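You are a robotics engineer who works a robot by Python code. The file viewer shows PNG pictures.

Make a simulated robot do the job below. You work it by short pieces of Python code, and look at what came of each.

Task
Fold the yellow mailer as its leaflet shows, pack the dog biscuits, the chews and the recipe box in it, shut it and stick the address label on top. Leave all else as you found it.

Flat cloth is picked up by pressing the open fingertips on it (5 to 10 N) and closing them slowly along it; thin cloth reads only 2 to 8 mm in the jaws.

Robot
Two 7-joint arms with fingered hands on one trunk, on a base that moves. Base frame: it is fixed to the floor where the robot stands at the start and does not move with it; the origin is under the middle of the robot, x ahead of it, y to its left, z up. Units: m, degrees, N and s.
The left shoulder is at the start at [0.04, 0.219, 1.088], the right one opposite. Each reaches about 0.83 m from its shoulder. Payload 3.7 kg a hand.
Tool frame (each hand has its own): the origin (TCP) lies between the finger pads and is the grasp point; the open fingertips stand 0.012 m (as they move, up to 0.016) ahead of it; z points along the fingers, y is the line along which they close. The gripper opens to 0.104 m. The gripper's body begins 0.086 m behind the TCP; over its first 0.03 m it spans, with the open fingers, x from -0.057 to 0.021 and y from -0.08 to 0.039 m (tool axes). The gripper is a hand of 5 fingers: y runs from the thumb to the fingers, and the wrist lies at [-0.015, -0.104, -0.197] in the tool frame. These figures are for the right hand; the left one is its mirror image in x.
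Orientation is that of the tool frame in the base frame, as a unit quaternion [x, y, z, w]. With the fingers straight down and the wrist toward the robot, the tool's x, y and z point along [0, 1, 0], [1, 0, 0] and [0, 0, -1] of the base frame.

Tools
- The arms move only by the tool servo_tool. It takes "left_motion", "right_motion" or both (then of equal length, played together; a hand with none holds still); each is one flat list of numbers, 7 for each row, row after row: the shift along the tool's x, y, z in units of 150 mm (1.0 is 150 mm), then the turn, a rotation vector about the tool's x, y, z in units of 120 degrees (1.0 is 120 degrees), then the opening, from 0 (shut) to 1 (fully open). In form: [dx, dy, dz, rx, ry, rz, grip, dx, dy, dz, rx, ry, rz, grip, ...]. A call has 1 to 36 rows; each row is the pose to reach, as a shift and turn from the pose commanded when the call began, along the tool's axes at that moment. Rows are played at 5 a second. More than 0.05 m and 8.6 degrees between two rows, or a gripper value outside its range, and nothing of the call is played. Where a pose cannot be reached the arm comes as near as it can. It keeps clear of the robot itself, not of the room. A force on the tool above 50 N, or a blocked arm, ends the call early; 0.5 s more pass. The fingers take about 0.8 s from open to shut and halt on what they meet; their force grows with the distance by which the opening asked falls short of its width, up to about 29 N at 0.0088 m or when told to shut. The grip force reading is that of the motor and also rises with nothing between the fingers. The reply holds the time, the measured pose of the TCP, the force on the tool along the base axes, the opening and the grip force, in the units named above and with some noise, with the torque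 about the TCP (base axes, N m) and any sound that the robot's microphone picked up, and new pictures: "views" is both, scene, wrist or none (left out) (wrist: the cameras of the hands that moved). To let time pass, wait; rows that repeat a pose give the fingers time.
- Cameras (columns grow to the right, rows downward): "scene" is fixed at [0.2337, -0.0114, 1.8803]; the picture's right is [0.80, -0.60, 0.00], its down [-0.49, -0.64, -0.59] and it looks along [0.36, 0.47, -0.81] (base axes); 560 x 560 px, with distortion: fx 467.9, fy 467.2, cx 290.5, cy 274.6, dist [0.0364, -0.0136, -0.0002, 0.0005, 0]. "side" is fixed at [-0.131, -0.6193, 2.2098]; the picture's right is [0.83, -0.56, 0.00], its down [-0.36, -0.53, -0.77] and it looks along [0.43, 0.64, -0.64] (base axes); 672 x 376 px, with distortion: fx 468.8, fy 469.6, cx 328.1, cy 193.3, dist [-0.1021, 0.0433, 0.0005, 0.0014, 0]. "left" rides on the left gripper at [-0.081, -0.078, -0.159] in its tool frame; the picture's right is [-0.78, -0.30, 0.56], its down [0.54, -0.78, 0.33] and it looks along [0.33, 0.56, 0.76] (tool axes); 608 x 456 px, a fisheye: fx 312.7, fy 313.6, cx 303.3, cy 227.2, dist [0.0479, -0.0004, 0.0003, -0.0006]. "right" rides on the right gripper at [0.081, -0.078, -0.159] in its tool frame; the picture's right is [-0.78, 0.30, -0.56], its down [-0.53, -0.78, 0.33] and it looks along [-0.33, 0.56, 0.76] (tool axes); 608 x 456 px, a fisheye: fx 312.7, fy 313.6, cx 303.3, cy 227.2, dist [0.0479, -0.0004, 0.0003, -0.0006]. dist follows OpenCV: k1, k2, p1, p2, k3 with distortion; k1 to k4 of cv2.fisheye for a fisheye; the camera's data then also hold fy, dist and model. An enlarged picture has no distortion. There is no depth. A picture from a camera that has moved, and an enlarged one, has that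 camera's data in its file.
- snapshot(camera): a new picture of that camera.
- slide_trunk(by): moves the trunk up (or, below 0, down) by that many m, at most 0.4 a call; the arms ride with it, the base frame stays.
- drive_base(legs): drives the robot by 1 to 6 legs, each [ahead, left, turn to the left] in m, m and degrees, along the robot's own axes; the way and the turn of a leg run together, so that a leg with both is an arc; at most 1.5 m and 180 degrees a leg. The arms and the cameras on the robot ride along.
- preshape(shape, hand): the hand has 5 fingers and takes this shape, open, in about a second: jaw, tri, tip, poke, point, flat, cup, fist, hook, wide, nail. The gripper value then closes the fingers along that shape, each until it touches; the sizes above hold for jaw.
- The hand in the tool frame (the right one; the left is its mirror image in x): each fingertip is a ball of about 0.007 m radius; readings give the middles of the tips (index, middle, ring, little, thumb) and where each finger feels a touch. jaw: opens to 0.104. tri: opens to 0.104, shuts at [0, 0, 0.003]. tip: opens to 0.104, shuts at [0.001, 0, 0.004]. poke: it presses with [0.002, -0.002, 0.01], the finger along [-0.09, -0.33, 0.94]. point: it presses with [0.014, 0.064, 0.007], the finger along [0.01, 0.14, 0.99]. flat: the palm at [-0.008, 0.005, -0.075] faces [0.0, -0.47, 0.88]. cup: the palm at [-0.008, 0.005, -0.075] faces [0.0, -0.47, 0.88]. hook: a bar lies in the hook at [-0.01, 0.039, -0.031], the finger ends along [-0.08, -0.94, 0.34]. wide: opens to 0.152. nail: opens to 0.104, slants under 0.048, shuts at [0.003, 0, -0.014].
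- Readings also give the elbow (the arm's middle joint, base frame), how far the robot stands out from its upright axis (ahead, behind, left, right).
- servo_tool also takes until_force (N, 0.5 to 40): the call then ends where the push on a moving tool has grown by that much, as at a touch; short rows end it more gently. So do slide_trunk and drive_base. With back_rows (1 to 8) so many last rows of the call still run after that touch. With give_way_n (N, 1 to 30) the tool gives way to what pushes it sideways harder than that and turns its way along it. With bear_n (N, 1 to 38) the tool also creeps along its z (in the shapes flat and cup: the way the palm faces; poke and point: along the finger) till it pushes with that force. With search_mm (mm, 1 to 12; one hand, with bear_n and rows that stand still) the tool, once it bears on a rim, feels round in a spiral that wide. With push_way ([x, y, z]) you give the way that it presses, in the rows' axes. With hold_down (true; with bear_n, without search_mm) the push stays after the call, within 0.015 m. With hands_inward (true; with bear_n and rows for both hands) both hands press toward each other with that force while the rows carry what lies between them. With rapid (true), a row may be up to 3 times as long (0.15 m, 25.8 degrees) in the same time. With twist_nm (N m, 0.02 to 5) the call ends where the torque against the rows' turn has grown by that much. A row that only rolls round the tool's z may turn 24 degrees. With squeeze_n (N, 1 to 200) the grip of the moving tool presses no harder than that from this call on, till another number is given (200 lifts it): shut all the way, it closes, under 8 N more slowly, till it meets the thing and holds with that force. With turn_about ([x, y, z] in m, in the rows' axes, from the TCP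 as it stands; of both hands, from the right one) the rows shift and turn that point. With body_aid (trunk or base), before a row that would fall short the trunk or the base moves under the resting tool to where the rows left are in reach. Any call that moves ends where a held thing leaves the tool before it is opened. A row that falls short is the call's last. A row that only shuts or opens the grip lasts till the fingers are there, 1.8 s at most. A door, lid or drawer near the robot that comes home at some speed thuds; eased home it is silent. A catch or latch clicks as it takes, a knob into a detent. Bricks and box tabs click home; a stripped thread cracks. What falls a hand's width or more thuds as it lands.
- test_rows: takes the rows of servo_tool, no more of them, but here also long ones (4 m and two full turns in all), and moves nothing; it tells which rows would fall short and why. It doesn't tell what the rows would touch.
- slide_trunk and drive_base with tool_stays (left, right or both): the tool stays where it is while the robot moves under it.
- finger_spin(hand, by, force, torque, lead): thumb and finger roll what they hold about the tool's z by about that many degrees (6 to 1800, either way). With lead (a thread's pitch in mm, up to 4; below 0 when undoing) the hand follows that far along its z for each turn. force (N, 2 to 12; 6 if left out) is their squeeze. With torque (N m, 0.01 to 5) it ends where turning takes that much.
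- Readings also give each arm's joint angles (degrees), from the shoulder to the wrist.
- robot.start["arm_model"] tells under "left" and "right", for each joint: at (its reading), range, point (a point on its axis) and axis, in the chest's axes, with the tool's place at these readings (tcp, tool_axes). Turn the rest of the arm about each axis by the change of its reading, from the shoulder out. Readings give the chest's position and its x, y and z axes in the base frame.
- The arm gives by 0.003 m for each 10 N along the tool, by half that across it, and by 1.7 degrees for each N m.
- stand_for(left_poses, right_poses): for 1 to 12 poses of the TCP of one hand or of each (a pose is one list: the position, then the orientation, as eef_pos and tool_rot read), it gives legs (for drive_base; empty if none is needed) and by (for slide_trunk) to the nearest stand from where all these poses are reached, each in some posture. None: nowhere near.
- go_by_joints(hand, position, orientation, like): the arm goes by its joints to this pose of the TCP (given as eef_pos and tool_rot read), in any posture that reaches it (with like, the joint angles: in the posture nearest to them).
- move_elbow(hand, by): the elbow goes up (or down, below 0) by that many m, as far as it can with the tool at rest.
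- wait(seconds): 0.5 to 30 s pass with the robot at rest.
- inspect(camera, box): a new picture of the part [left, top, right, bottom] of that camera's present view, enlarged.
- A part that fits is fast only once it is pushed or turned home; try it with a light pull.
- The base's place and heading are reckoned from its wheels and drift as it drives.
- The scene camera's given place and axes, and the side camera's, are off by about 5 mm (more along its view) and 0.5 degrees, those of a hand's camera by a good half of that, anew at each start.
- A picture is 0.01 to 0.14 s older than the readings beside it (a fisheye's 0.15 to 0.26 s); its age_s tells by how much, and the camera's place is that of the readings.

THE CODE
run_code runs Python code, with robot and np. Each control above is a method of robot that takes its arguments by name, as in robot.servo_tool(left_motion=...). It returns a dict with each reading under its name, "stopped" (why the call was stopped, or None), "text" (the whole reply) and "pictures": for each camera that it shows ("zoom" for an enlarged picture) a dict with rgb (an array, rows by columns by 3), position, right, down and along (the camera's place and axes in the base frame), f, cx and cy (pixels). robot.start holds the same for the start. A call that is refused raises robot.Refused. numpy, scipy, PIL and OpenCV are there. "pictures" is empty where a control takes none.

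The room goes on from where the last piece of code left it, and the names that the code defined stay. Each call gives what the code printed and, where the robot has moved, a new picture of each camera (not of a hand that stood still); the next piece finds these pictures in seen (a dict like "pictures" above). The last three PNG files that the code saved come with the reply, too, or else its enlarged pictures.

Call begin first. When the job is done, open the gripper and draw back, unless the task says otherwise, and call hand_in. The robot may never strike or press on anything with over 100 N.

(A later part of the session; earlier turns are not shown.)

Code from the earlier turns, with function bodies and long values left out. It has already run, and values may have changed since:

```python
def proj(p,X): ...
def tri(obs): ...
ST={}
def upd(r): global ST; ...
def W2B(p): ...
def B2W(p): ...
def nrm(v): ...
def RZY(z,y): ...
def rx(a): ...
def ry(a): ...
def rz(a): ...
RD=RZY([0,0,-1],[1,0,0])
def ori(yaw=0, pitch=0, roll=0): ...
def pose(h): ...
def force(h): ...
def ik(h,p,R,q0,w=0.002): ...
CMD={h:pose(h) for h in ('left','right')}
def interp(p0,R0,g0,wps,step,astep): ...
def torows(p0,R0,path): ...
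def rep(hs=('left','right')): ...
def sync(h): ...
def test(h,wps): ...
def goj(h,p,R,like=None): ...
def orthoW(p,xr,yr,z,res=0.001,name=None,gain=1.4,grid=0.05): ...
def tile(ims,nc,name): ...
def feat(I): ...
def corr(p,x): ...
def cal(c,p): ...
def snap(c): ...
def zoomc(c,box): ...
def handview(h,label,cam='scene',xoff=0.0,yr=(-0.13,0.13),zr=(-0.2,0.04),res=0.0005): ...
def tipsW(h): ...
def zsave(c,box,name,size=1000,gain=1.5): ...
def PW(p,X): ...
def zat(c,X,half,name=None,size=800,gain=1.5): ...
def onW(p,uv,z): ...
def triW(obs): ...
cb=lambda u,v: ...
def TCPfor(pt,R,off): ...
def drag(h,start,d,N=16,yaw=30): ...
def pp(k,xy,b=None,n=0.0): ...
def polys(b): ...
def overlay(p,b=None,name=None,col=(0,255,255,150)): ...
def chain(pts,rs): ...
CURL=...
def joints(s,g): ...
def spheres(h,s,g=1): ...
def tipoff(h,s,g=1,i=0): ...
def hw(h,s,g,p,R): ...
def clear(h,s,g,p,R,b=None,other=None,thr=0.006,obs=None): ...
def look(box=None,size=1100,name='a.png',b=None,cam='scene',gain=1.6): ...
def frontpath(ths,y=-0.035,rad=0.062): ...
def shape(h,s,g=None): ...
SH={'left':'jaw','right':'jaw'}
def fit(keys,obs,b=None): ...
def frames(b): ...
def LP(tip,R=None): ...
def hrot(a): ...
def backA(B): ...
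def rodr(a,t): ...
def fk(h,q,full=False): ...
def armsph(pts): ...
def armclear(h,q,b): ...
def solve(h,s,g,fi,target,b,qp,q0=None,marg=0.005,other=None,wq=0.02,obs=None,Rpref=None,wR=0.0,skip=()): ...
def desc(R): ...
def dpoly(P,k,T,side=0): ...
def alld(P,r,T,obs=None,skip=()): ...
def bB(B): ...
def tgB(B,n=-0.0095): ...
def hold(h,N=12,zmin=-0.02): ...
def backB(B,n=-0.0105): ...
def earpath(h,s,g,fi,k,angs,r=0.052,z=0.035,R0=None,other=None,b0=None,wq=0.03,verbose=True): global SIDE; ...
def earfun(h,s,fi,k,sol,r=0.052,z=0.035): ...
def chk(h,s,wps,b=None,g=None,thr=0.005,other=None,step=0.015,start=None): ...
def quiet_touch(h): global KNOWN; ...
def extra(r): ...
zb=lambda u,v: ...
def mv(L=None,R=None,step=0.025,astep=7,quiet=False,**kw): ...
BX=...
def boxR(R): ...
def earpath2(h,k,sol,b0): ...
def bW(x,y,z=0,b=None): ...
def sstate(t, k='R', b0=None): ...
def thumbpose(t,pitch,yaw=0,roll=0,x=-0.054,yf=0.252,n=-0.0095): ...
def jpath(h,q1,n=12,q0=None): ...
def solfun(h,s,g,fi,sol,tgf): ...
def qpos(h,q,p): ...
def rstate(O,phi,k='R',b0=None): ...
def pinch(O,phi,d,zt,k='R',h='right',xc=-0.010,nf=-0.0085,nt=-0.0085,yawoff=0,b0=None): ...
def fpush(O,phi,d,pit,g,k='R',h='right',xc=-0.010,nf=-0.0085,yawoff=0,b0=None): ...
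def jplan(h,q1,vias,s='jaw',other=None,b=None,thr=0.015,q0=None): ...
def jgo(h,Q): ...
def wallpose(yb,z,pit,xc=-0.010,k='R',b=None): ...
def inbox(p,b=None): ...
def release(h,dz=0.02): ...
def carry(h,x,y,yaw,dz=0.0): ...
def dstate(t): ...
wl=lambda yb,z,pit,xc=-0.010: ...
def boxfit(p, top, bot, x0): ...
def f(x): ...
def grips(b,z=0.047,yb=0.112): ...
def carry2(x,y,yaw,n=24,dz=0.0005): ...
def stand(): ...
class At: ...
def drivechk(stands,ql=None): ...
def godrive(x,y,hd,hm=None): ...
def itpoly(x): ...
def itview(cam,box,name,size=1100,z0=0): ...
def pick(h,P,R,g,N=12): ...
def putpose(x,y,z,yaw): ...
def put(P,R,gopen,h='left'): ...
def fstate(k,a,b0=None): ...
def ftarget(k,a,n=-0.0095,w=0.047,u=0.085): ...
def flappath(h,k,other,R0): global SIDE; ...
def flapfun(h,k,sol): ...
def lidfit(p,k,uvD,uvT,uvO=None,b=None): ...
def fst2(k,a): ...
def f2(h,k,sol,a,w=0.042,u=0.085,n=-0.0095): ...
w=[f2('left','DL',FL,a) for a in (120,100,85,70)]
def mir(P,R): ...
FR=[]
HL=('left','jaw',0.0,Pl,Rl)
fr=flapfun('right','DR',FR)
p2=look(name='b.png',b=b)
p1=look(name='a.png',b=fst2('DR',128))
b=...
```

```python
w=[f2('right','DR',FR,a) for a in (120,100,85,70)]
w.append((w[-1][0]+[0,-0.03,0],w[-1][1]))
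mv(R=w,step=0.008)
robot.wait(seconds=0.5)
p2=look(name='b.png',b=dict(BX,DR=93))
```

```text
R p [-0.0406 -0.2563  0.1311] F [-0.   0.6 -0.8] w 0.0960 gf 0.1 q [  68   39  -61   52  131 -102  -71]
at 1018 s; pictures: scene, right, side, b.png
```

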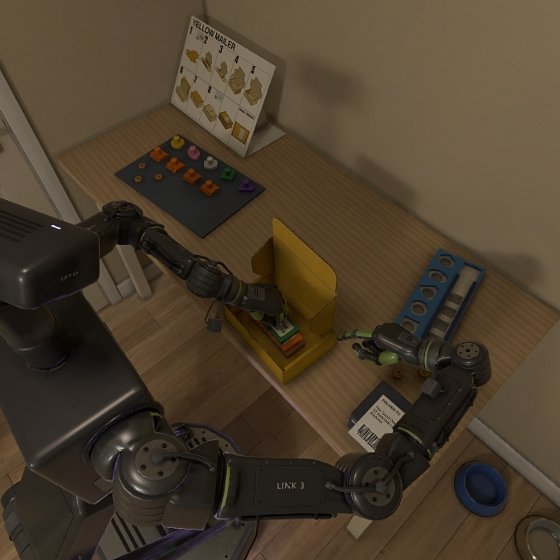

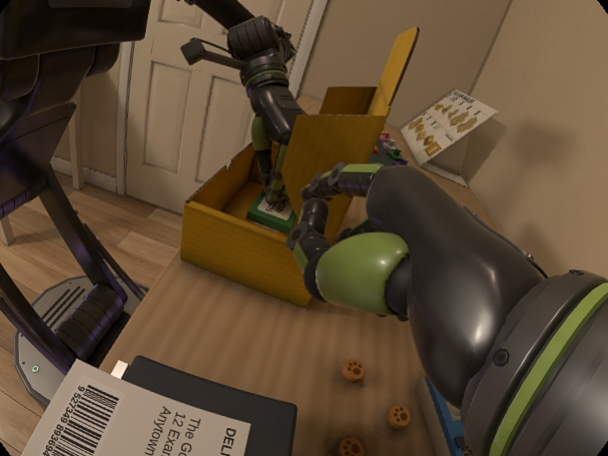

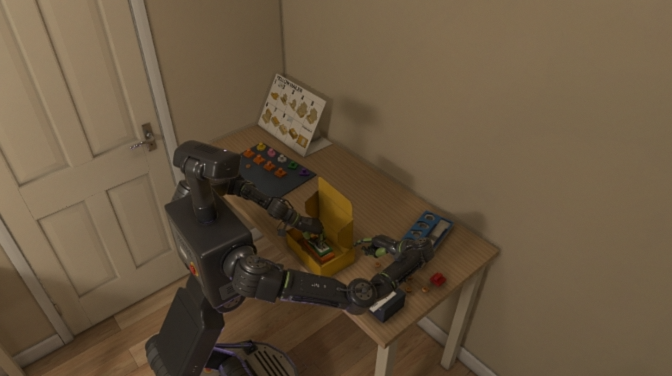

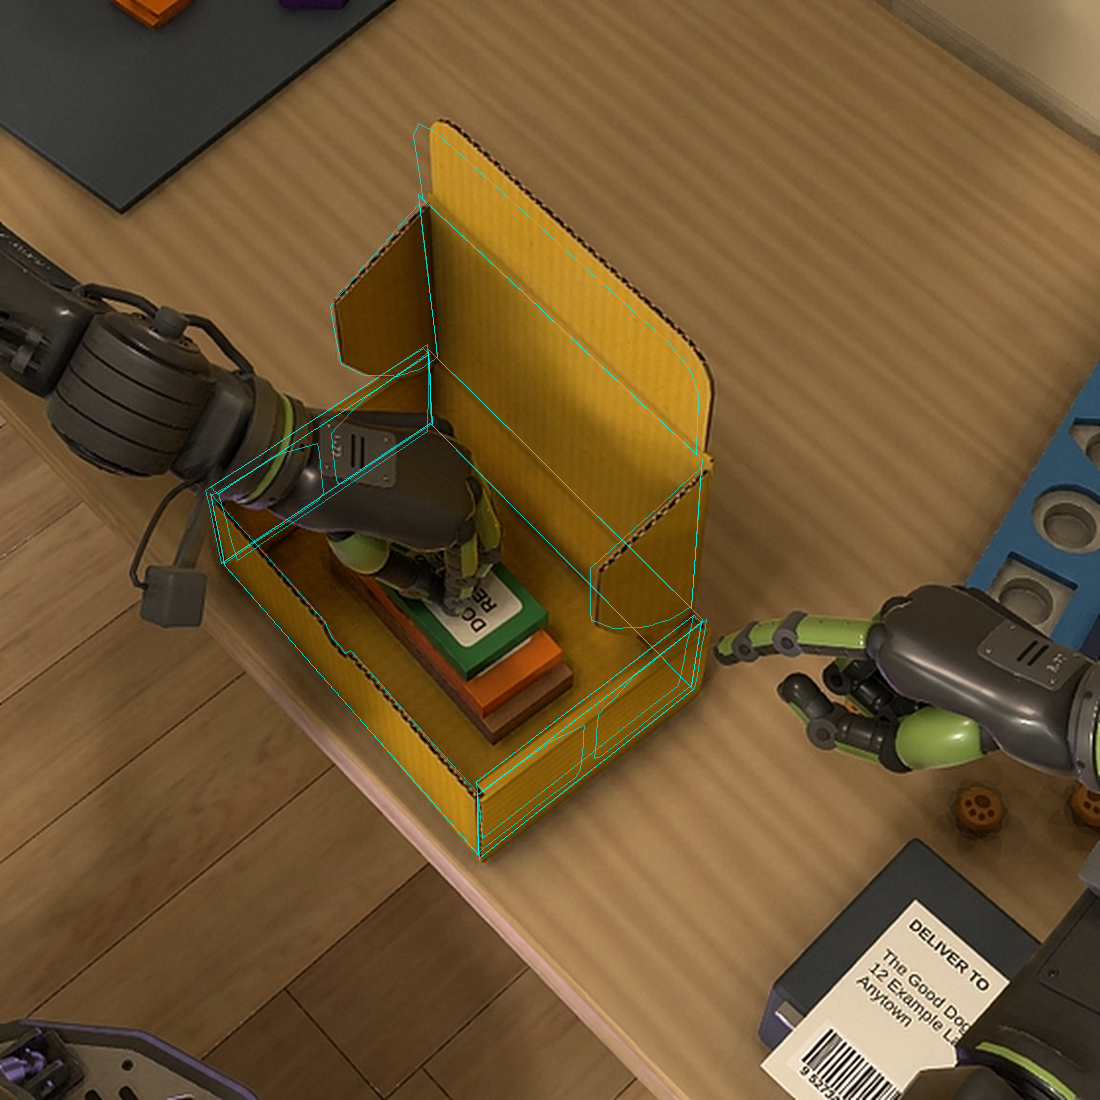

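```python
b=fit(['DR','Lid','DL'],[(p2,'DR',(0.274,-0.174),(598,572)),(p2,'DR',(0.221,-0.174),(597,624)),(p2,'DR',(0.297,-0.107),(708,468)),(p2,'Lid',(0.304,-0.107),(711,458)),(p2,'DL',(0.274,0.174),(334,303)),(p2,'DL',(0.297,0.107),(428,203))],dict(BX,DR=90))
pl=zsave('scene',[168,60,258,160],'b.png',1100,1.5)
pr=zsave('right',[170,10,470,310],'a.png',1100,1.5)
overlay(pr,b,'a.png')
```

```text
{'DR': 89.5, 'Lid': 2.1, 'DL': 96.3} res mm [1.2 0.9 2.  2.2 0.2 2.8]
at 1018 s; pictures: b.png, a.png
```

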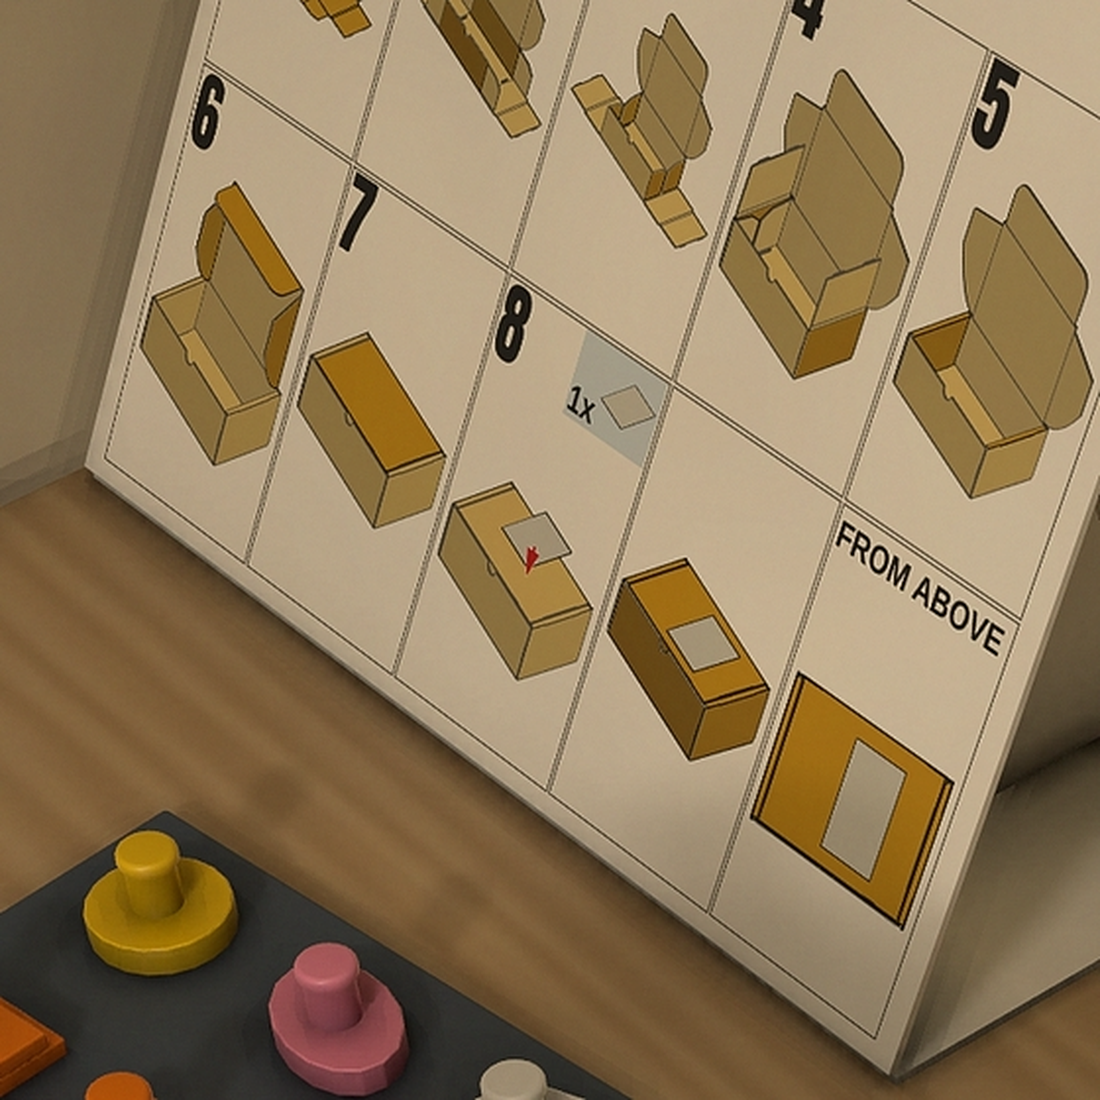

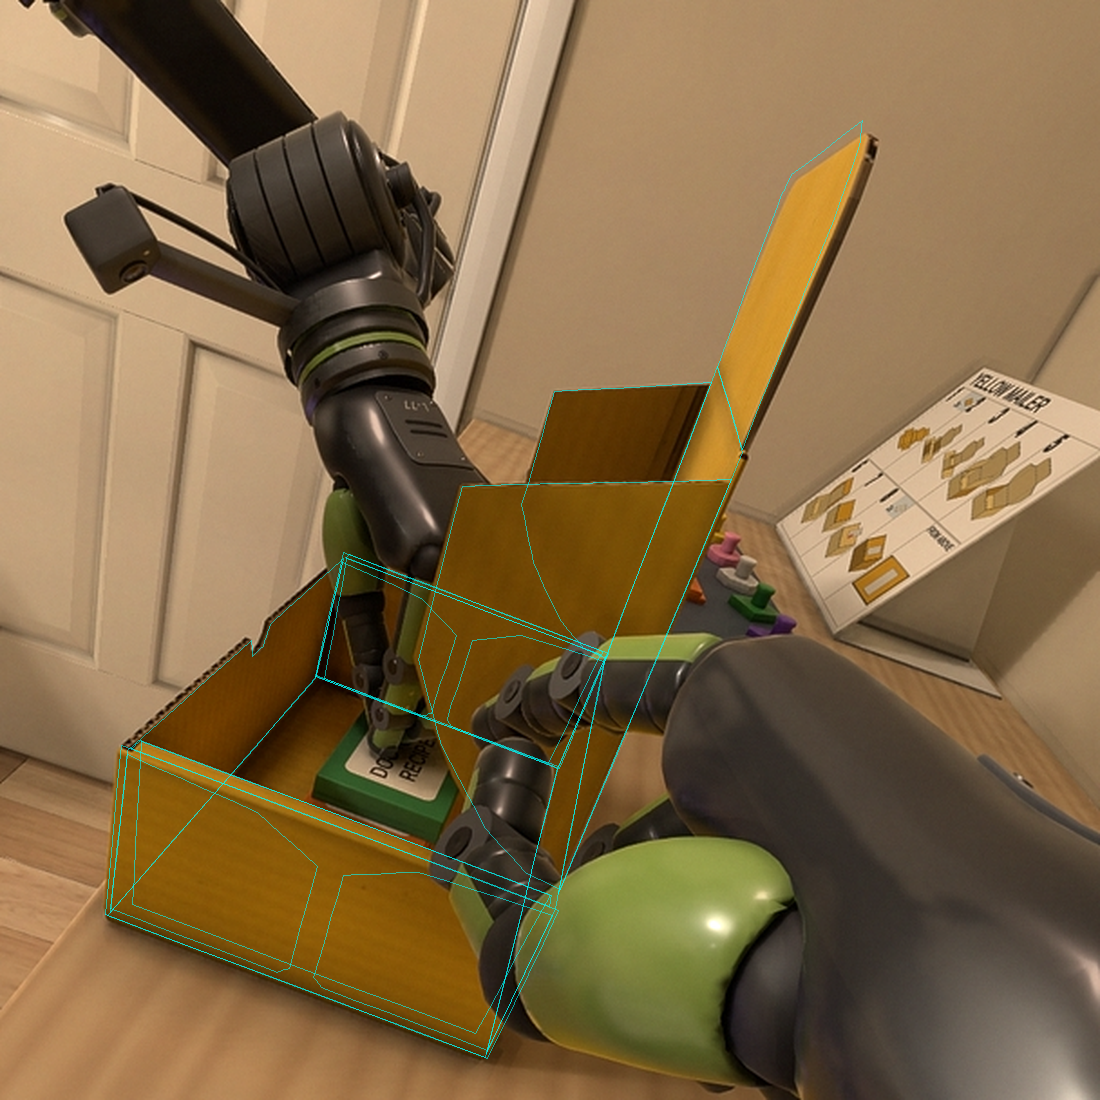

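```python
P_,R_=f2('right','DR',FR,140)
print(clear('right','point',1,P_,R_,fst2('DR',138),other=HL,thr=0.008), clear(*HL,b=fst2('DR',138),thr=0.02))
mv(R=[f2('right','DR',FR,a) for a in (70,85,100,110,120,128,134,137,140)],step=0.006)
robot.wait(seconds=0.5)
p1=look(name='a.png',b=fst2('DR',137))
w=[f2('right','DR',FR,a) for a in (125,110,100,85,70)]
w.append((w[-1][0]+[0,-0.03,0],w[-1][1]))
mv(R=w,step=0.008)
robot.wait(seconds=0.5)
p2=look(name='b.png',b=dict(BX,DR=94,Lid=1))
```

```text
[('DR', 'idxT', -1), ('DR', 'idx', 0), ('Lid', 'mid', 2), ('DR', 'mid', 2)] []
  >> right_touch: [[0.011, 0.0699, 0.005], -, -, -, -]
  R p [-0.0178 -0.1784  0.1378] F [-0.5 -1.9 -0.4] w 0.0000 gf 0.1 q [ 68  34 -62  57 131 -91 -66]
  R p [-0.0407 -0.2533  0.1298] F [ 0.8 -0.9  0.3] w 0.0000 gf 0.0 q [  68   40  -61   54  131 -100  -70]
at 1027 s; pictures: scene, right, side, a.png, b.png
```

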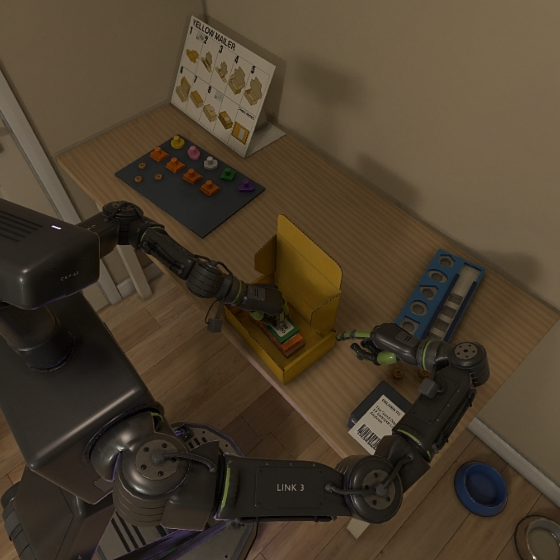

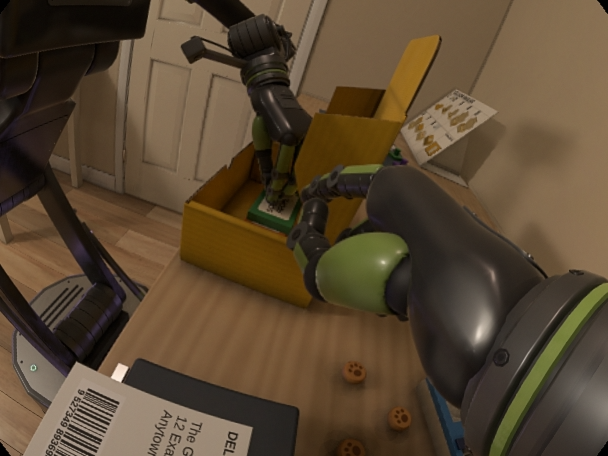

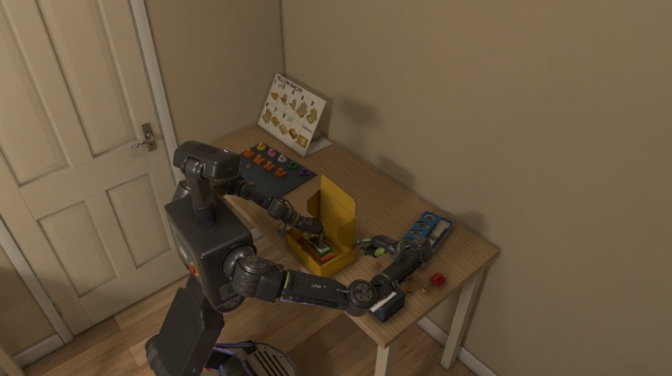

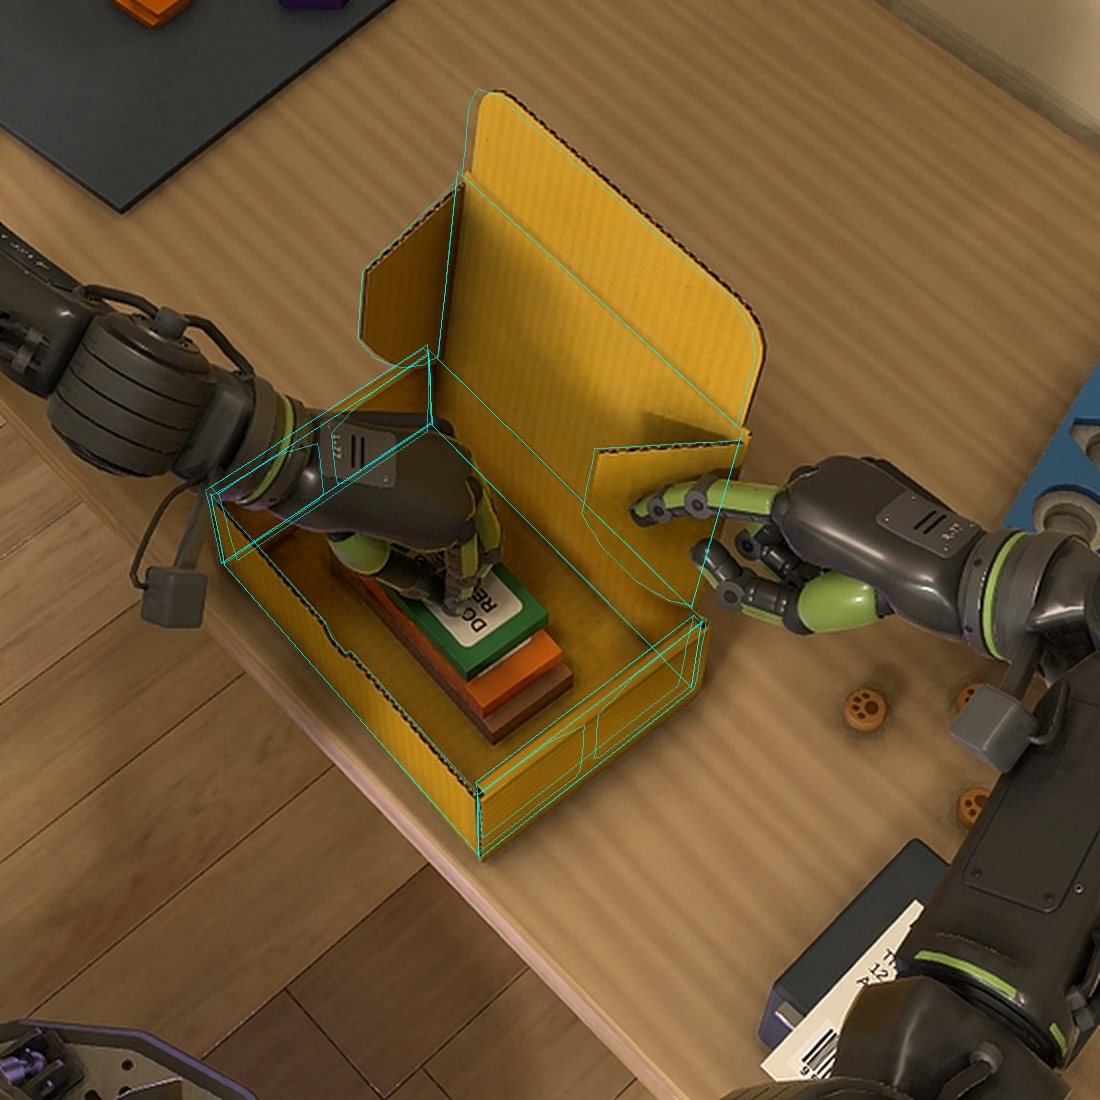

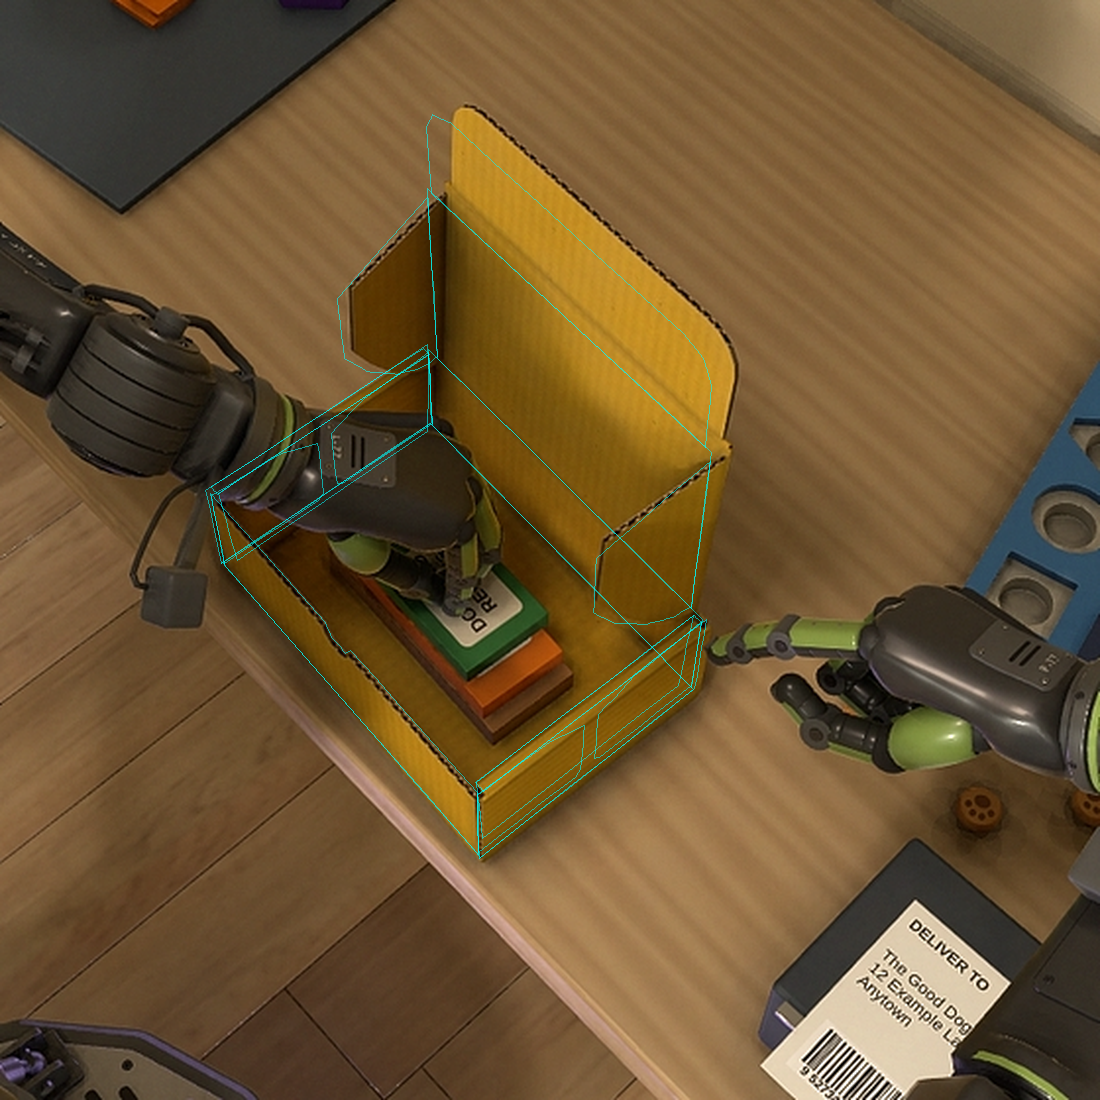

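```python
b=fit(['DR','Lid','DL','T'],[(p2,'DR',(0.274,-0.174),(603,540)),(p2,'DR',(0.297,-0.107),(725,456)),(p2,'Lid',(0.304,-0.107),(728,444)),(p2,'DL',(0.274,0.174),(350,289)),(p2,'DL',(0.221,0.174),(352,350)),(p2,'DL',(0.297,0.107),(445,194)),(p2,'T',(0.375,0.083),(469,105))],dict(BX,DR=95))
BX.update(b)
```

```text
{'DR': 97.3, 'Lid': -2.5, 'DL': 97.0, 'T': 1.0} res mm [0.5 2.3 1.3 0.7 0.8 3.2 2.7]
at 1027 s; pictures: none, as the robot has not moved
```

```python
print(stand(), {k:ST[k] for k in ST if 'chest' in k or 'trunk' in k})
print(fk('right',ST['right_joint angles'],True)[2])
def tstate(th,lid=None,b=None): return dict(b or BX,T=th,Lid=(b or BX)['Lid'] if lid is None else lid)
def tpose(th,pitch,beta,y=-0.03,d=0.055,lid=None):
    b=tstate(th,lid); R=rz(BX['yaw'])@ry(-pitch)@rx(beta)@RD
    return TCPfor(pp('T',(0.304+d,y),b),R,[0,0,0.003]),R
HLn=('left','jaw',0.0,*pose('left'))
for beta in (15,30,45):
  for y in (-0.03,-0.06):
    print('beta',beta,'y',y); q=np.array([90,50,-60,100,60,-60,20.])
    for th,pt in ((0,20),(30,42),(60,62),(80,72),(100,82)):
        P,R=tpose(th,pt,beta,y); q,e1,e2=ik('right',P,R,q)
        c=[o for o in clear('right','jaw',0.03,P,R,tstate(th),other=HLn,thr=0.01) if not (o[0]=='T' and o[1].endswith('T'))]
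        print('  ',th,P,q.round(),round(e1,3),round(e2),c[:4])
```

```text
[-0.5081 -0.0093 -3.3   ] {'trunk travel left (down, up)': [-0.432, 0.04], 'chest position': [0.1275, 0.4418, 1.1964], 'chest axes': [[0.9985, 0.0548, -0.0014], [-0.0548, 0.9985, 0.0007], [0.0014, -0.0006, 1.0]]}
[[-0.479  -0.1639  0.3465]
 [-0.4827 -0.2323  0.3464]
 [-0.4188 -0.2969  0.3186]
 [-0.2547 -0.4353  0.2583]
 [-0.1596 -0.444   0.2521]
 [ 0.0385 -0.4232  0.255 ]
 [ 0.0239 -0.3764  0.2303]]
beta 15 y -0.03
   0 [ 0.0048 -0.0699  0.2865] [ 80.  30. -62. 118.  38. -89.  77.] 0.0 0 [('T', 'lit', -3), ('T', 'idx', -3), ('T', 'ring', 4), ('T', 'mid', 7)]
   30 [-0.0239 -0.0683  0.2798] [ 72.  33. -71. 134.   6. -89.  84.] 0.0 0 [('T', 'lit', -1), ('T', 'idx', -1), ('T', 'ring', 6), ('T', 'mid', 9)]
   60 [-0.0455 -0.0671  0.2598] [ 63.  35. -86. 137. -33. -86.  90.] 0.0 0 [('T', 'lit', 1), ('T', 'idx', 2), ('T', 'ring', 7), ('T', 'thb', 8)]
   80 [-0.053  -0.0667  0.2417] [ 58.  36. -93. 132. -53. -84.  96.] 0.0 0 [('OTHER cam', 'cam', -22), ('T', 'lit', 4), ('T', 'idx', 4), ('T', 'thb', 5)]
   100 [-0.0539 -0.0666  0.2221] [ 56.  35. -99. 124. -70. -84. 103.] 0.0 0 [('OTHER cam', 'cam', -1), ('T', 'thb', 3), ('T', 'lit', 6), ('T', 'idx', 7)]
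beta 15 y -0.06
   0 [ 0.0031 -0.0999  0.2865] [ 79.  35. -61. 120.  40. -87.  75.] 0.0 0 [('T', 'idx', -3), ('T', 'ring', 4), ('T', 'lit', 7), ('T', 'mid', 7)]
   30 [-0.0256 -0.0983  0.2798] [ 70.  40. -68. 137.   7. -85.  83.] 0.0 0 [('T', 'idx', -1), ('T', 'ring', 6), ('T', 'lit', 7), ('T', 'mid', 9)]
   60 [-0.0471 -0.0971  0.2598] [ 58.  42. -81. 139. -34. -80.  89.] 0.0 0 [('T', 'idx', 2), ('T', 'ring', 7), ('T', 'thb', 8), ('T', 'lit', 8)]
   80 [-0.0546 -0.0966  0.2417] [ 53.  43. -87. 135. -55. -78.  96.] 0.0 0 [('OTHER cam', 'cam', -10), ('T', 'idx', 4), ('T', 'thb', 5), ('T', 'ring', 8)]
   100 [-0.0556 -0.0966  0.2221] [ 50.  42. -93. 126. -73. -78. 105.] 0.0 0 [('T', 'thb', 3), ('T', 'idx', 7), ('OTHER cam', 'cam', 7), ('T', 'ring', 9)]
beta 30 y -0.03
   0 [ 0.0049 -0.0706  0.2862] [ 70.  36. -55. 121.  40. -74.  78.] 0.0 0 [('T', 'idx', -3), ('T', 'lit', -1), ('T', 'ring', 7), ('T', 'mid', 8)]
   30 [-0.0237 -0.069   0.2796] [ 57.  40. -58. 134.   7. -67.  83.] 0.0 0 [('T', 'idx', -1), ('T', 'lit', 1), ('T', 'ring', 8), ('T', 'mid', 9)]
   60 [-0.0452 -0.0678  0.2596] [ 40.  42. -62. 136. -33. -54.  90.] 0.0 0 [('T', 'lit', 2), ('T', 'idx', 2), ('T', 'thb', 7), ('T', 'ring', 8)]
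   80 [-0.0527 -0.0674  0.2416] [ 33.  42. -64. 131. -58. -48. 102.] 0.0 0 [('T', 'lit', 3), ('T', 'idx', 4), ('T', 'thb', 5), ('T', 'ring', 8)]
   100 [-0.0537 -0.0674  0.2221] [ 32.  42. -69. 123. -83. -49. 118.] 0.0 0 [('T', 'thb', 2), ('T', 'lit', 3), ('T', 'ring', 7), ('T', 'idx', 7)]
beta 30 y -0.06
   0 [ 0.0032 -0.1006  0.2862] [ 70.  42. -54. 122.  43. -71.  77.] 0.0 0 [('T', 'idx', -3), ('T', 'lit', 6), ('T', 'ring', 7), ('T', 'mid', 8)]
   30 [-0.0254 -0.099   0.2796] [ 54.  46. -54. 136.  10. -62.  82.] 0.0 0 [('T', 'idx', -1), ('T', 'lit', 7), ('T', 'ring', 8), ('T', 'mid', 9)]
   60 [-0.0469 -0.0978  0.2596] [ 34.  47. -54. 137. -32. -48.  90.] 0.0 0 [('T', 'idx', 2), ('T', 'thb', 7), ('T', 'lit', 7), ('T', 'ring', 8)]
   80 [-0.0544 -0.0974  0.2416] [ 25.  45. -54. 133. -59. -41. 103.] 0.0 0 [('T', 'idx', 4), ('T', 'thb', 5), ('T', 'lit', 6), ('T', 'ring', 8)]
   100 [-0.0553 -0.0973  0.2221] [ 24.  45. -60. 124. -88. -44. 124.] 0.0 0 [('T', 'thb', 2), ('T', 'lit', 6), ('T', 'ring', 7), ('T', 'idx', 7)]
beta 45 y -0.03
   0 [ 0.005  -0.0713  0.2858] [ 59.  40. -46. 120.  43. -58.  77.] 0.0 0 [('T', 'idx', -3), ('T', 'lit', 4), ('T', 'mid', 10)]
   30 [-0.0234 -0.0697  0.2792] [ 41.  41. -42. 131.  14. -45.  76.] 0.0 0 [('T', 'idx', -1), ('T', 'lit', 5), ('T', 'thb', 9), ('T', 'ring', 10)]
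   60 [-0.0449 -0.0685  0.2594] [ 19.  34. -34. 130. -10. -22.  68.] 0.0 0 [('T', 'idx', 2), ('T', 'lit', 3), ('T', 'thb', 7), ('T', 'ring', 9)]
   80 [-0.0523 -0.0681  0.2414] [  8.  27. -28. 126. -18.  -5.  62.] 0.0 0 [('T', 'lit', 2), ('T', 'thb', 4), ('T', 'idx', 4), ('T', 'ring', 7)]
   100 [-0.0532 -0.068   0.222 ] [  3.  20. -23. 118. -22.  13.  54.] 0.0 0 [('T', 'lit', -1), ('T', 'thb', 2), ('T', 'ring', 5), ('T', 'idx', 7)]
beta 45 y -0.06
   0 [ 0.0033 -0.1012  0.2858] [ 59.  46. -46. 121.  48. -54.  75.] 0.0 0 [('T', 'idx', -3), ('T', 'lit', 7), ('T', 'mid', 10)]
   30 [-0.0251 -0.0996  0.2792] [ 38.  46. -38. 131.  19. -40.  75.] 0.0 0 [('T', 'idx', -1), ('T', 'lit', 7), ('T', 'thb', 9), ('T', 'ring', 10)]
   60 [-0.0465 -0.0984  0.2594] [ 15.  38. -28. 131.  -4. -18.  65.] 0.0 0 [('T', 'idx', 2), ('T', 'lit', 5), ('T', 'thb', 7), ('T', 'ring', 9)]
   80 [-0.054  -0.098   0.2414] [  6.  31. -23. 126. -11.  -2.  59.] 0.0 0 [('T', 'thb', 4), ('T', 'lit', 4), ('T', 'idx', 4), ('T', 'ring', 7)]
   100 [-0.0549 -0.098   0.222 ] [  2.  25. -20. 118. -14.  16.  51.] 0.0 0 [('T', 'thb', 2), ('T', 'lit', 2), ('T', 'ring', 5), ('T', 'idx', 7)]
at 1027 s; pictures: none, as the robot has not moved
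```

```python
mv(R=[(CMD['right'][0]+[0,-0.04,0.04],None)])
shape('right','tri',0.5); SH['right']='jaw'
print({k:ST[k] for k in ST if k.startswith('right') and 'tip' in k})
BETA=25; YT=-0.03; DT=0.057
P,R=tpose(1,15,BETA,YT,DT); Pa=P+[0,0,0.06]
qT,e1,e2=ik('right',Pa,R,[75,35,-57,120,40,-80,78]); print(qT.round(),e1,e2)
Q=jplan('right',qT,[(-0.04,-0.31,0.25),(-0.03,-0.25,0.33),(-0.01,-0.16,0.36)],other=HLn)
```

```text
R p [-0.0408 -0.2955  0.1722] F [-0.6 -0.  -0.6] w 0.0000 gf 0.0 q [  72   41  -60   48  131 -108  -70]
{'right_fingertips': [[0.009, 0.0331, 0.0037], [-0.0078, 0.0334, 0.0038], [-0.0246, -0.0069, -0.0567], [-0.0373, -0.0089, -0.0622], [0.0003, -0.0343, 0.0034]]}
[ 83.  31. -53. 113.  52. -86.  75.] 1.6291860607145348e-06 0.0009270200363234738
[  83.   48.  -58.   69.  111. -103.  -34.] [-0.04 -0.31  0.25]
[ 93.  45. -56.  91.  91. -97.   2.] [-0.03 -0.25  0.33]
[ 93.  38. -55. 104.  72. -92.  39.] [-0.01 -0.16  0.36]
[ 83.  31. -53. 113.  52. -86.  75.] [ 0.0042 -0.0704  0.3485]
z 0.182 0.36 arm ('disp', 0, 179)
chk []
at 1032 s; pictures: scene, right, side
```

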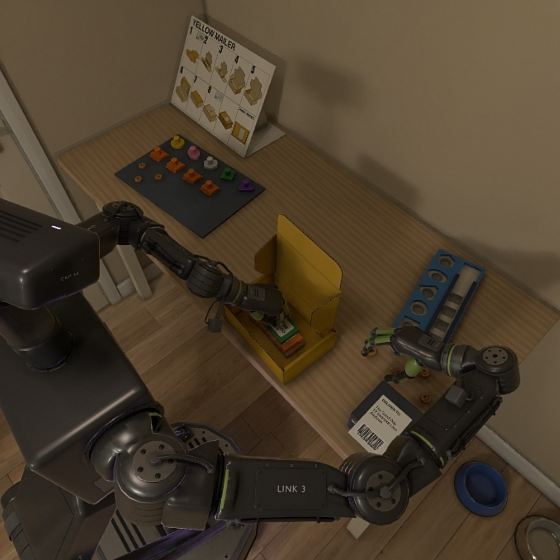

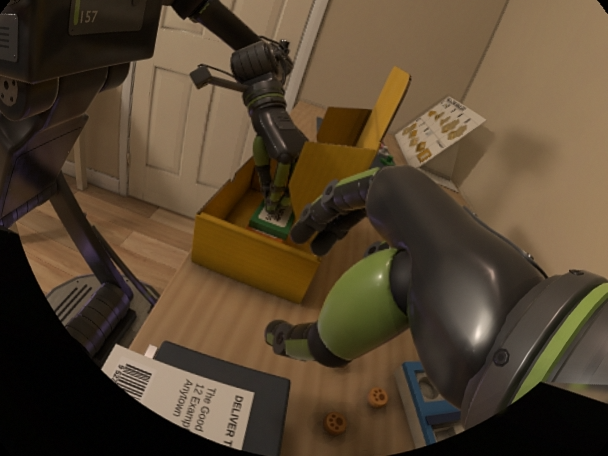

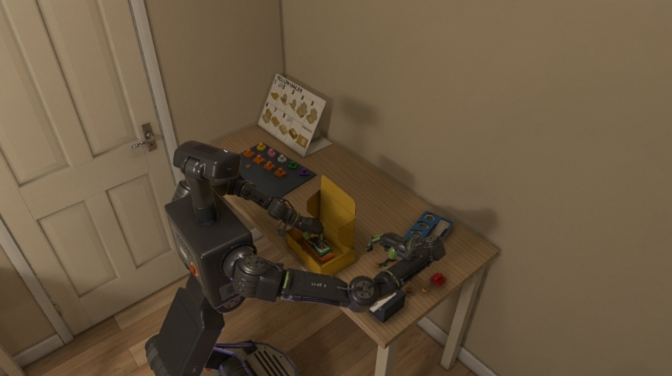

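```python
_j0=joints
def joints(s,g):
    if s=='tri':
        J=_j0('jaw',g).copy(); J[2:4]=np.array(CURL[2:]); J[0,2,0]=9; J[1,2,0]=-8; return J
    return _j0(s,g)
SH['right']='tri'
print(CURL)
for beta in (15,20,25):
  for th,pt in ((1,15),(50,52),(100,85)):
    P,R=tpose(th,pt,beta,YT,DT); q_,e1,e2=ik('right',P,R,qT)
    print(beta,th,q_.round(),[o for o in clear('right','tri',0.03,P,R,tstate(th),other=HLn,thr=0.015) if o[1] not in('idxT','midT','thbT')])
jgo('right',Q)
robot.wait(seconds=0.5)
p=look(name='a.png',box=[195,160,445,410])
pr=zsave('right',[150,60,500,410],None,1000,1.5); overlay(pr,BX,'b.png')
```

```text
[None, [(-10, 33, -31), (-9, 3, -31), (-9, -4, -47)], [(-27, 26, -35), (-26, -1, -38), (-25, -7, -55)], [(-42, 18, -42), (-39, -4, -45), (-37, -9, -61)]]
15 1 [ 82.  29. -61. 115.  44. -90.  76.] [('T', 'idx', -1), ('T', 'mid', 8), ('T', 'ring', 9), ('T', 'thb', 11), ('T', 'lit', 12), ('T', 'ringT', 12)]
15 50 [ 65.  34. -77. 138. -14. -88.  85.] [('T', 'idx', 2), ('T', 'thb', 8), ('T', 'ring', 10), ('T', 'mid', 10), ('T', 'ringT', 11), ('T', 'lit', 12), ('T', 'litT', 14)]
15 100 [  63.   33. -109.  122.  -71.  -92.  107.] [('T', 'thb', 5), ('T', 'idx', 6), ('OTHER cam', 'cam', 9), ('T', 'ring', 10), ('T', 'ringT', 11), ('T', 'mid', 12), ('T', 'lit', 13), ('T', 'litT', 14)]
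20 1 [ 79.  31. -59. 116.  45. -86.  77.] [('T', 'idx', 0), ('T', 'ring', 6), ('T', 'lit', 8), ('T', 'ringT', 8), ('T', 'mid', 9), ('T', 'thb', 11), ('T', 'litT', 12)]
20 50 [ 60.  37. -72. 138. -14. -80.  86.] [('T', 'idx', 2), ('T', 'ring', 7), ('T', 'lit', 7), ('T', 'ringT', 7), ('T', 'thb', 8), ('T', 'litT', 10), ('T', 'mid', 10)]
20 100 [  63.   37. -108.  122.  -73.  -86.  112.] [('T', 'thb', 5), ('T', 'idx', 6), ('T', 'ring', 7), ('T', 'ringT', 8), ('T', 'lit', 9), ('T', 'litT', 10), ('T', 'mid', 11), ('OTHER cam', 'cam', 11)]
25 1 [ 76.  33. -56. 117.  45. -82.  77.] [('T', 'idx', 0), ('T', 'ring', 3), ('T', 'lit', 3), ('T', 'ringT', 5), ('T', 'litT', 7), ('T', 'mid', 9), ('T', 'thb', 11)]
25 50 [ 55.  40. -67. 138. -14. -71.  86.] [('T', 'idx', 2), ('T', 'ring', 3), ('T', 'lit', 3), ('T', 'ringT', 4), ('T', 'litT', 6), ('T', 'thb', 8), ('T', 'mid', 10)]
25 100 [  64.   39. -108.  122.  -75.  -81.  118.] [('T', 'thb', 4), ('T', 'ring', 4), ('T', 'ringT', 4), ('T', 'litT', 5), ('T', 'lit', 5), ('T', 'idx', 6), ('T', 'mid', 11), ('OTHER cam', 'cam', 17)]
  R p [-0.0397 -0.3106  0.2504] F [ 0.1 -1.  -0.9] w 0.0515 gf 0.1 q [  81   47  -54   69  109 -105  -33]
  R p [-0.0299 -0.2505  0.3313] F [-0.  -0.3  0.4] w 0.0515 gf 0.0 q [ 92  46 -56  91  91 -98   3]
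  R p [-0.0102 -0.1606  0.3615] F [ 0.3 -1.2 -0.4] w 0.0513 gf 0.1 q [ 94  39 -57 104  73 -90  39]
  R p [ 0.0045 -0.0693  0.3512] F [-0.3  0.2  0.4] w 0.0513 gf 0.0 q [ 97  37 -70 113  59 -75  83]
at 1038 s; pictures: scene, right, side, a.png, b.png
```

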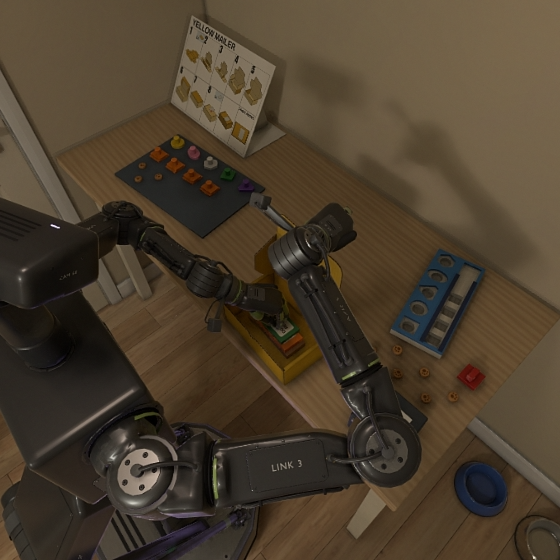

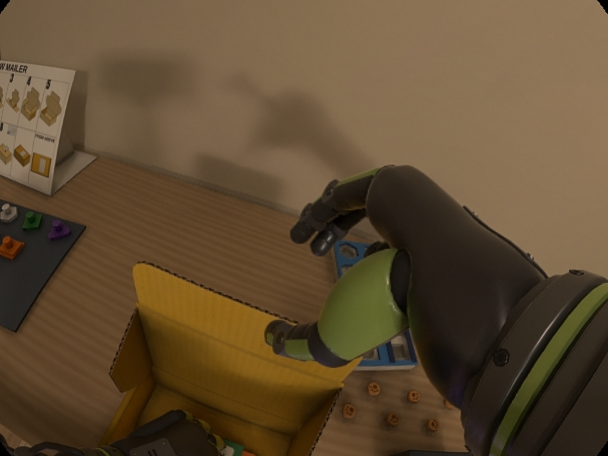

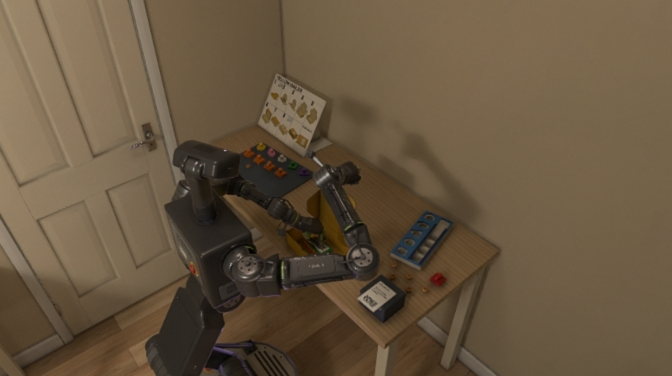

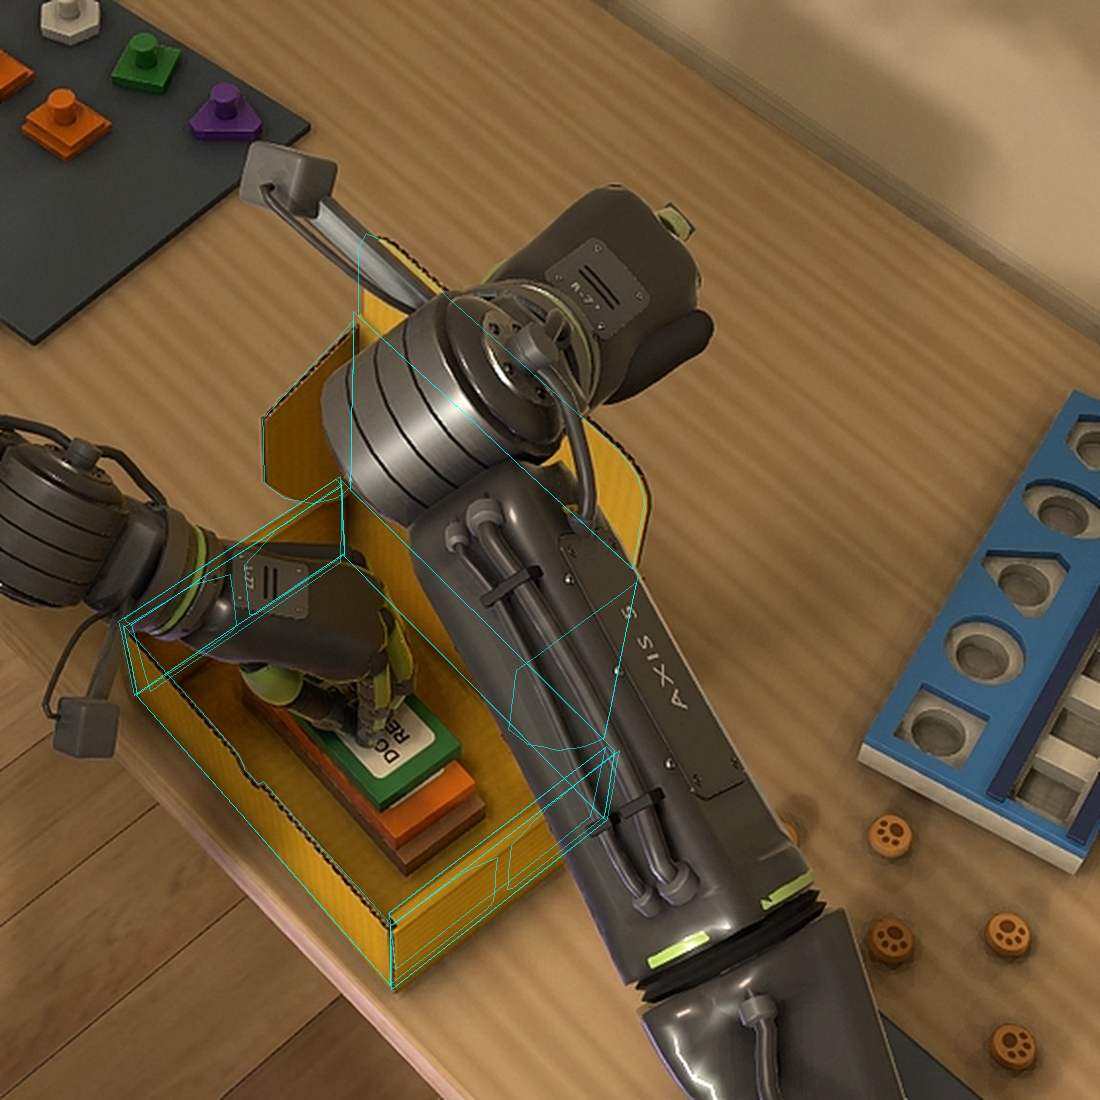

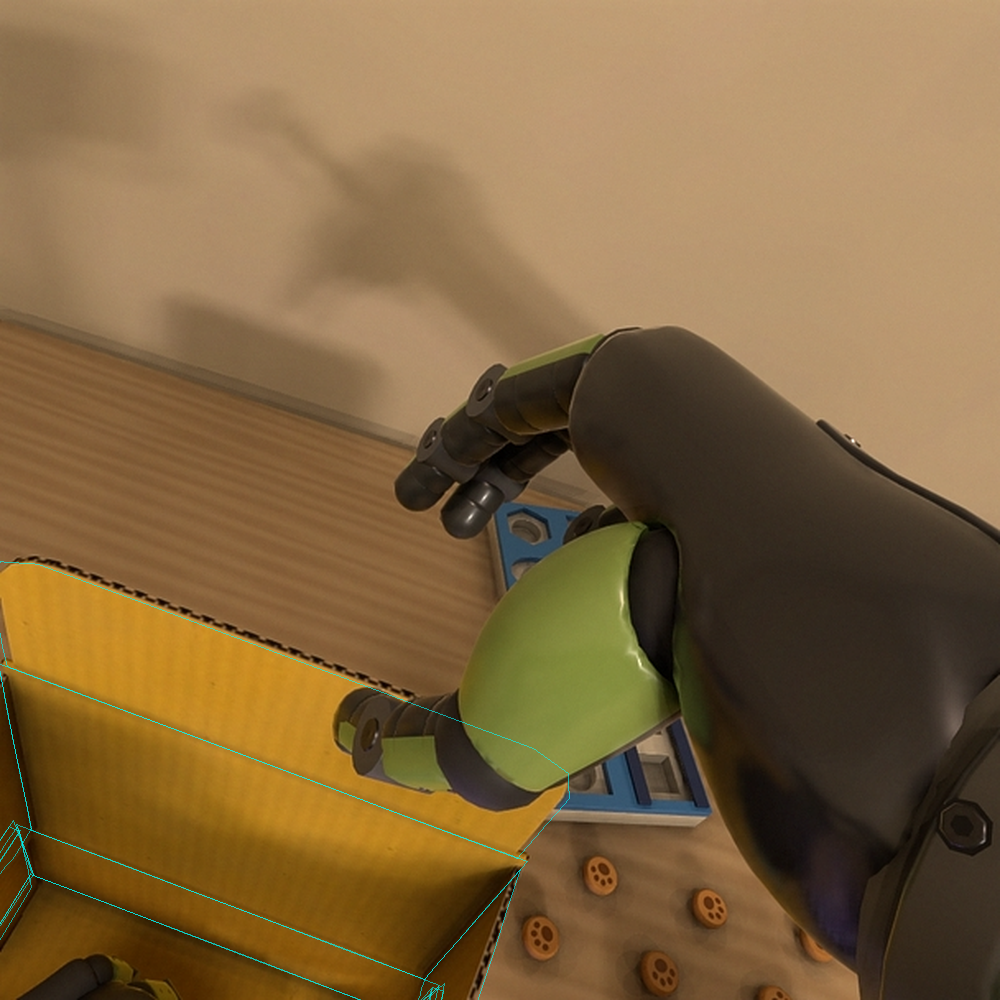

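```python
def pitchof(th): return 10+0.8*th
for beta,y in ((20,-0.04),(20,-0.055),(22,-0.055),(22,-0.065),(25,-0.05)):
    worst=99; q_=np.array(ST['right_joint angles'],float); q4=0; o2={}
    for th in range(0,106,5):
        P,R=tpose(th,pitchof(th),beta,y,0.057); q_,e1,e2=ik('right',P,R,q_); q4=max(q4,q_[3])
        for o in clear('right','tri',0.03,P,R,tstate(th),other=HLn,thr=0.02):
            if o[0]!='T' or o[1] in('ring','lit'): o2[o[:2]]=min(o2.get(o[:2],(99,)),(o[2],th))
    print(beta,y,q4.round(),q_.round(),o2)
```

```text
20 -0.04 140.0 [  60.   37. -109.  115.  -85.  -88.  117.] {('T', 'ring'): (6, 0), ('T', 'lit'): (10, 0), ('OTHER cam', 'cam'): (-12, 80), ('DR', 'lit'): (13, 105), ('DR', 'litT'): (13, 105)}
20 -0.055 141.0 [  57.   40. -105.  116.  -87.  -84.  118.] {('T', 'ring'): (9, 0), ('T', 'lit'): (16, 0), ('OTHER cam', 'cam'): (0, 80), ('DR', 'ring'): (13, 105), ('DR', 'ringT'): (13, 105), ('DR', 'litT'): (15, 105), ('DR', 'lit'): (14, 105)}
22 -0.055 141.0 [  54.   42. -101.  116.  -89.  -80.  121.] {('T', 'ring'): (8, 0), ('T', 'lit'): (15, 0), ('OTHER cam', 'cam'): (6, 80), ('DR', 'ring'): (11, 105), ('DR', 'ringT'): (12, 105), ('DR', 'litT'): (14, 105), ('DR', 'lit'): (13, 105)}
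22 -0.065 141.0 [  53.   44. -100.  116.  -90.  -79.  122.] {('T', 'ring'): (12, 0), ('OTHER cam', 'cam'): (16, 80), ('DR', 'ring'): (12, 105), ('DR', 'ringT'): (12, 105), ('DR', 'thb'): (17, 105), ('DR', 'thbT'): (18, 105), ('DR', 'lit'): (19, 105), ('DR', 'litT'): (20, 105)}
25 -0.05 140.0 [ 51.  43. -97. 115. -92. -75. 124.] {('T', 'ring'): (5, 0), ('T', 'lit'): (11, 0), ('OTHER cam', 'cam'): (11, 80), ('DR', 'lit'): (10, 105), ('DR', 'litT'): (10, 105), ('DR', 'ring'): (11, 105), ('DR', 'ringT'): (11, 105)}
at 1038 s; pictures: none, as the robot has not moved
```

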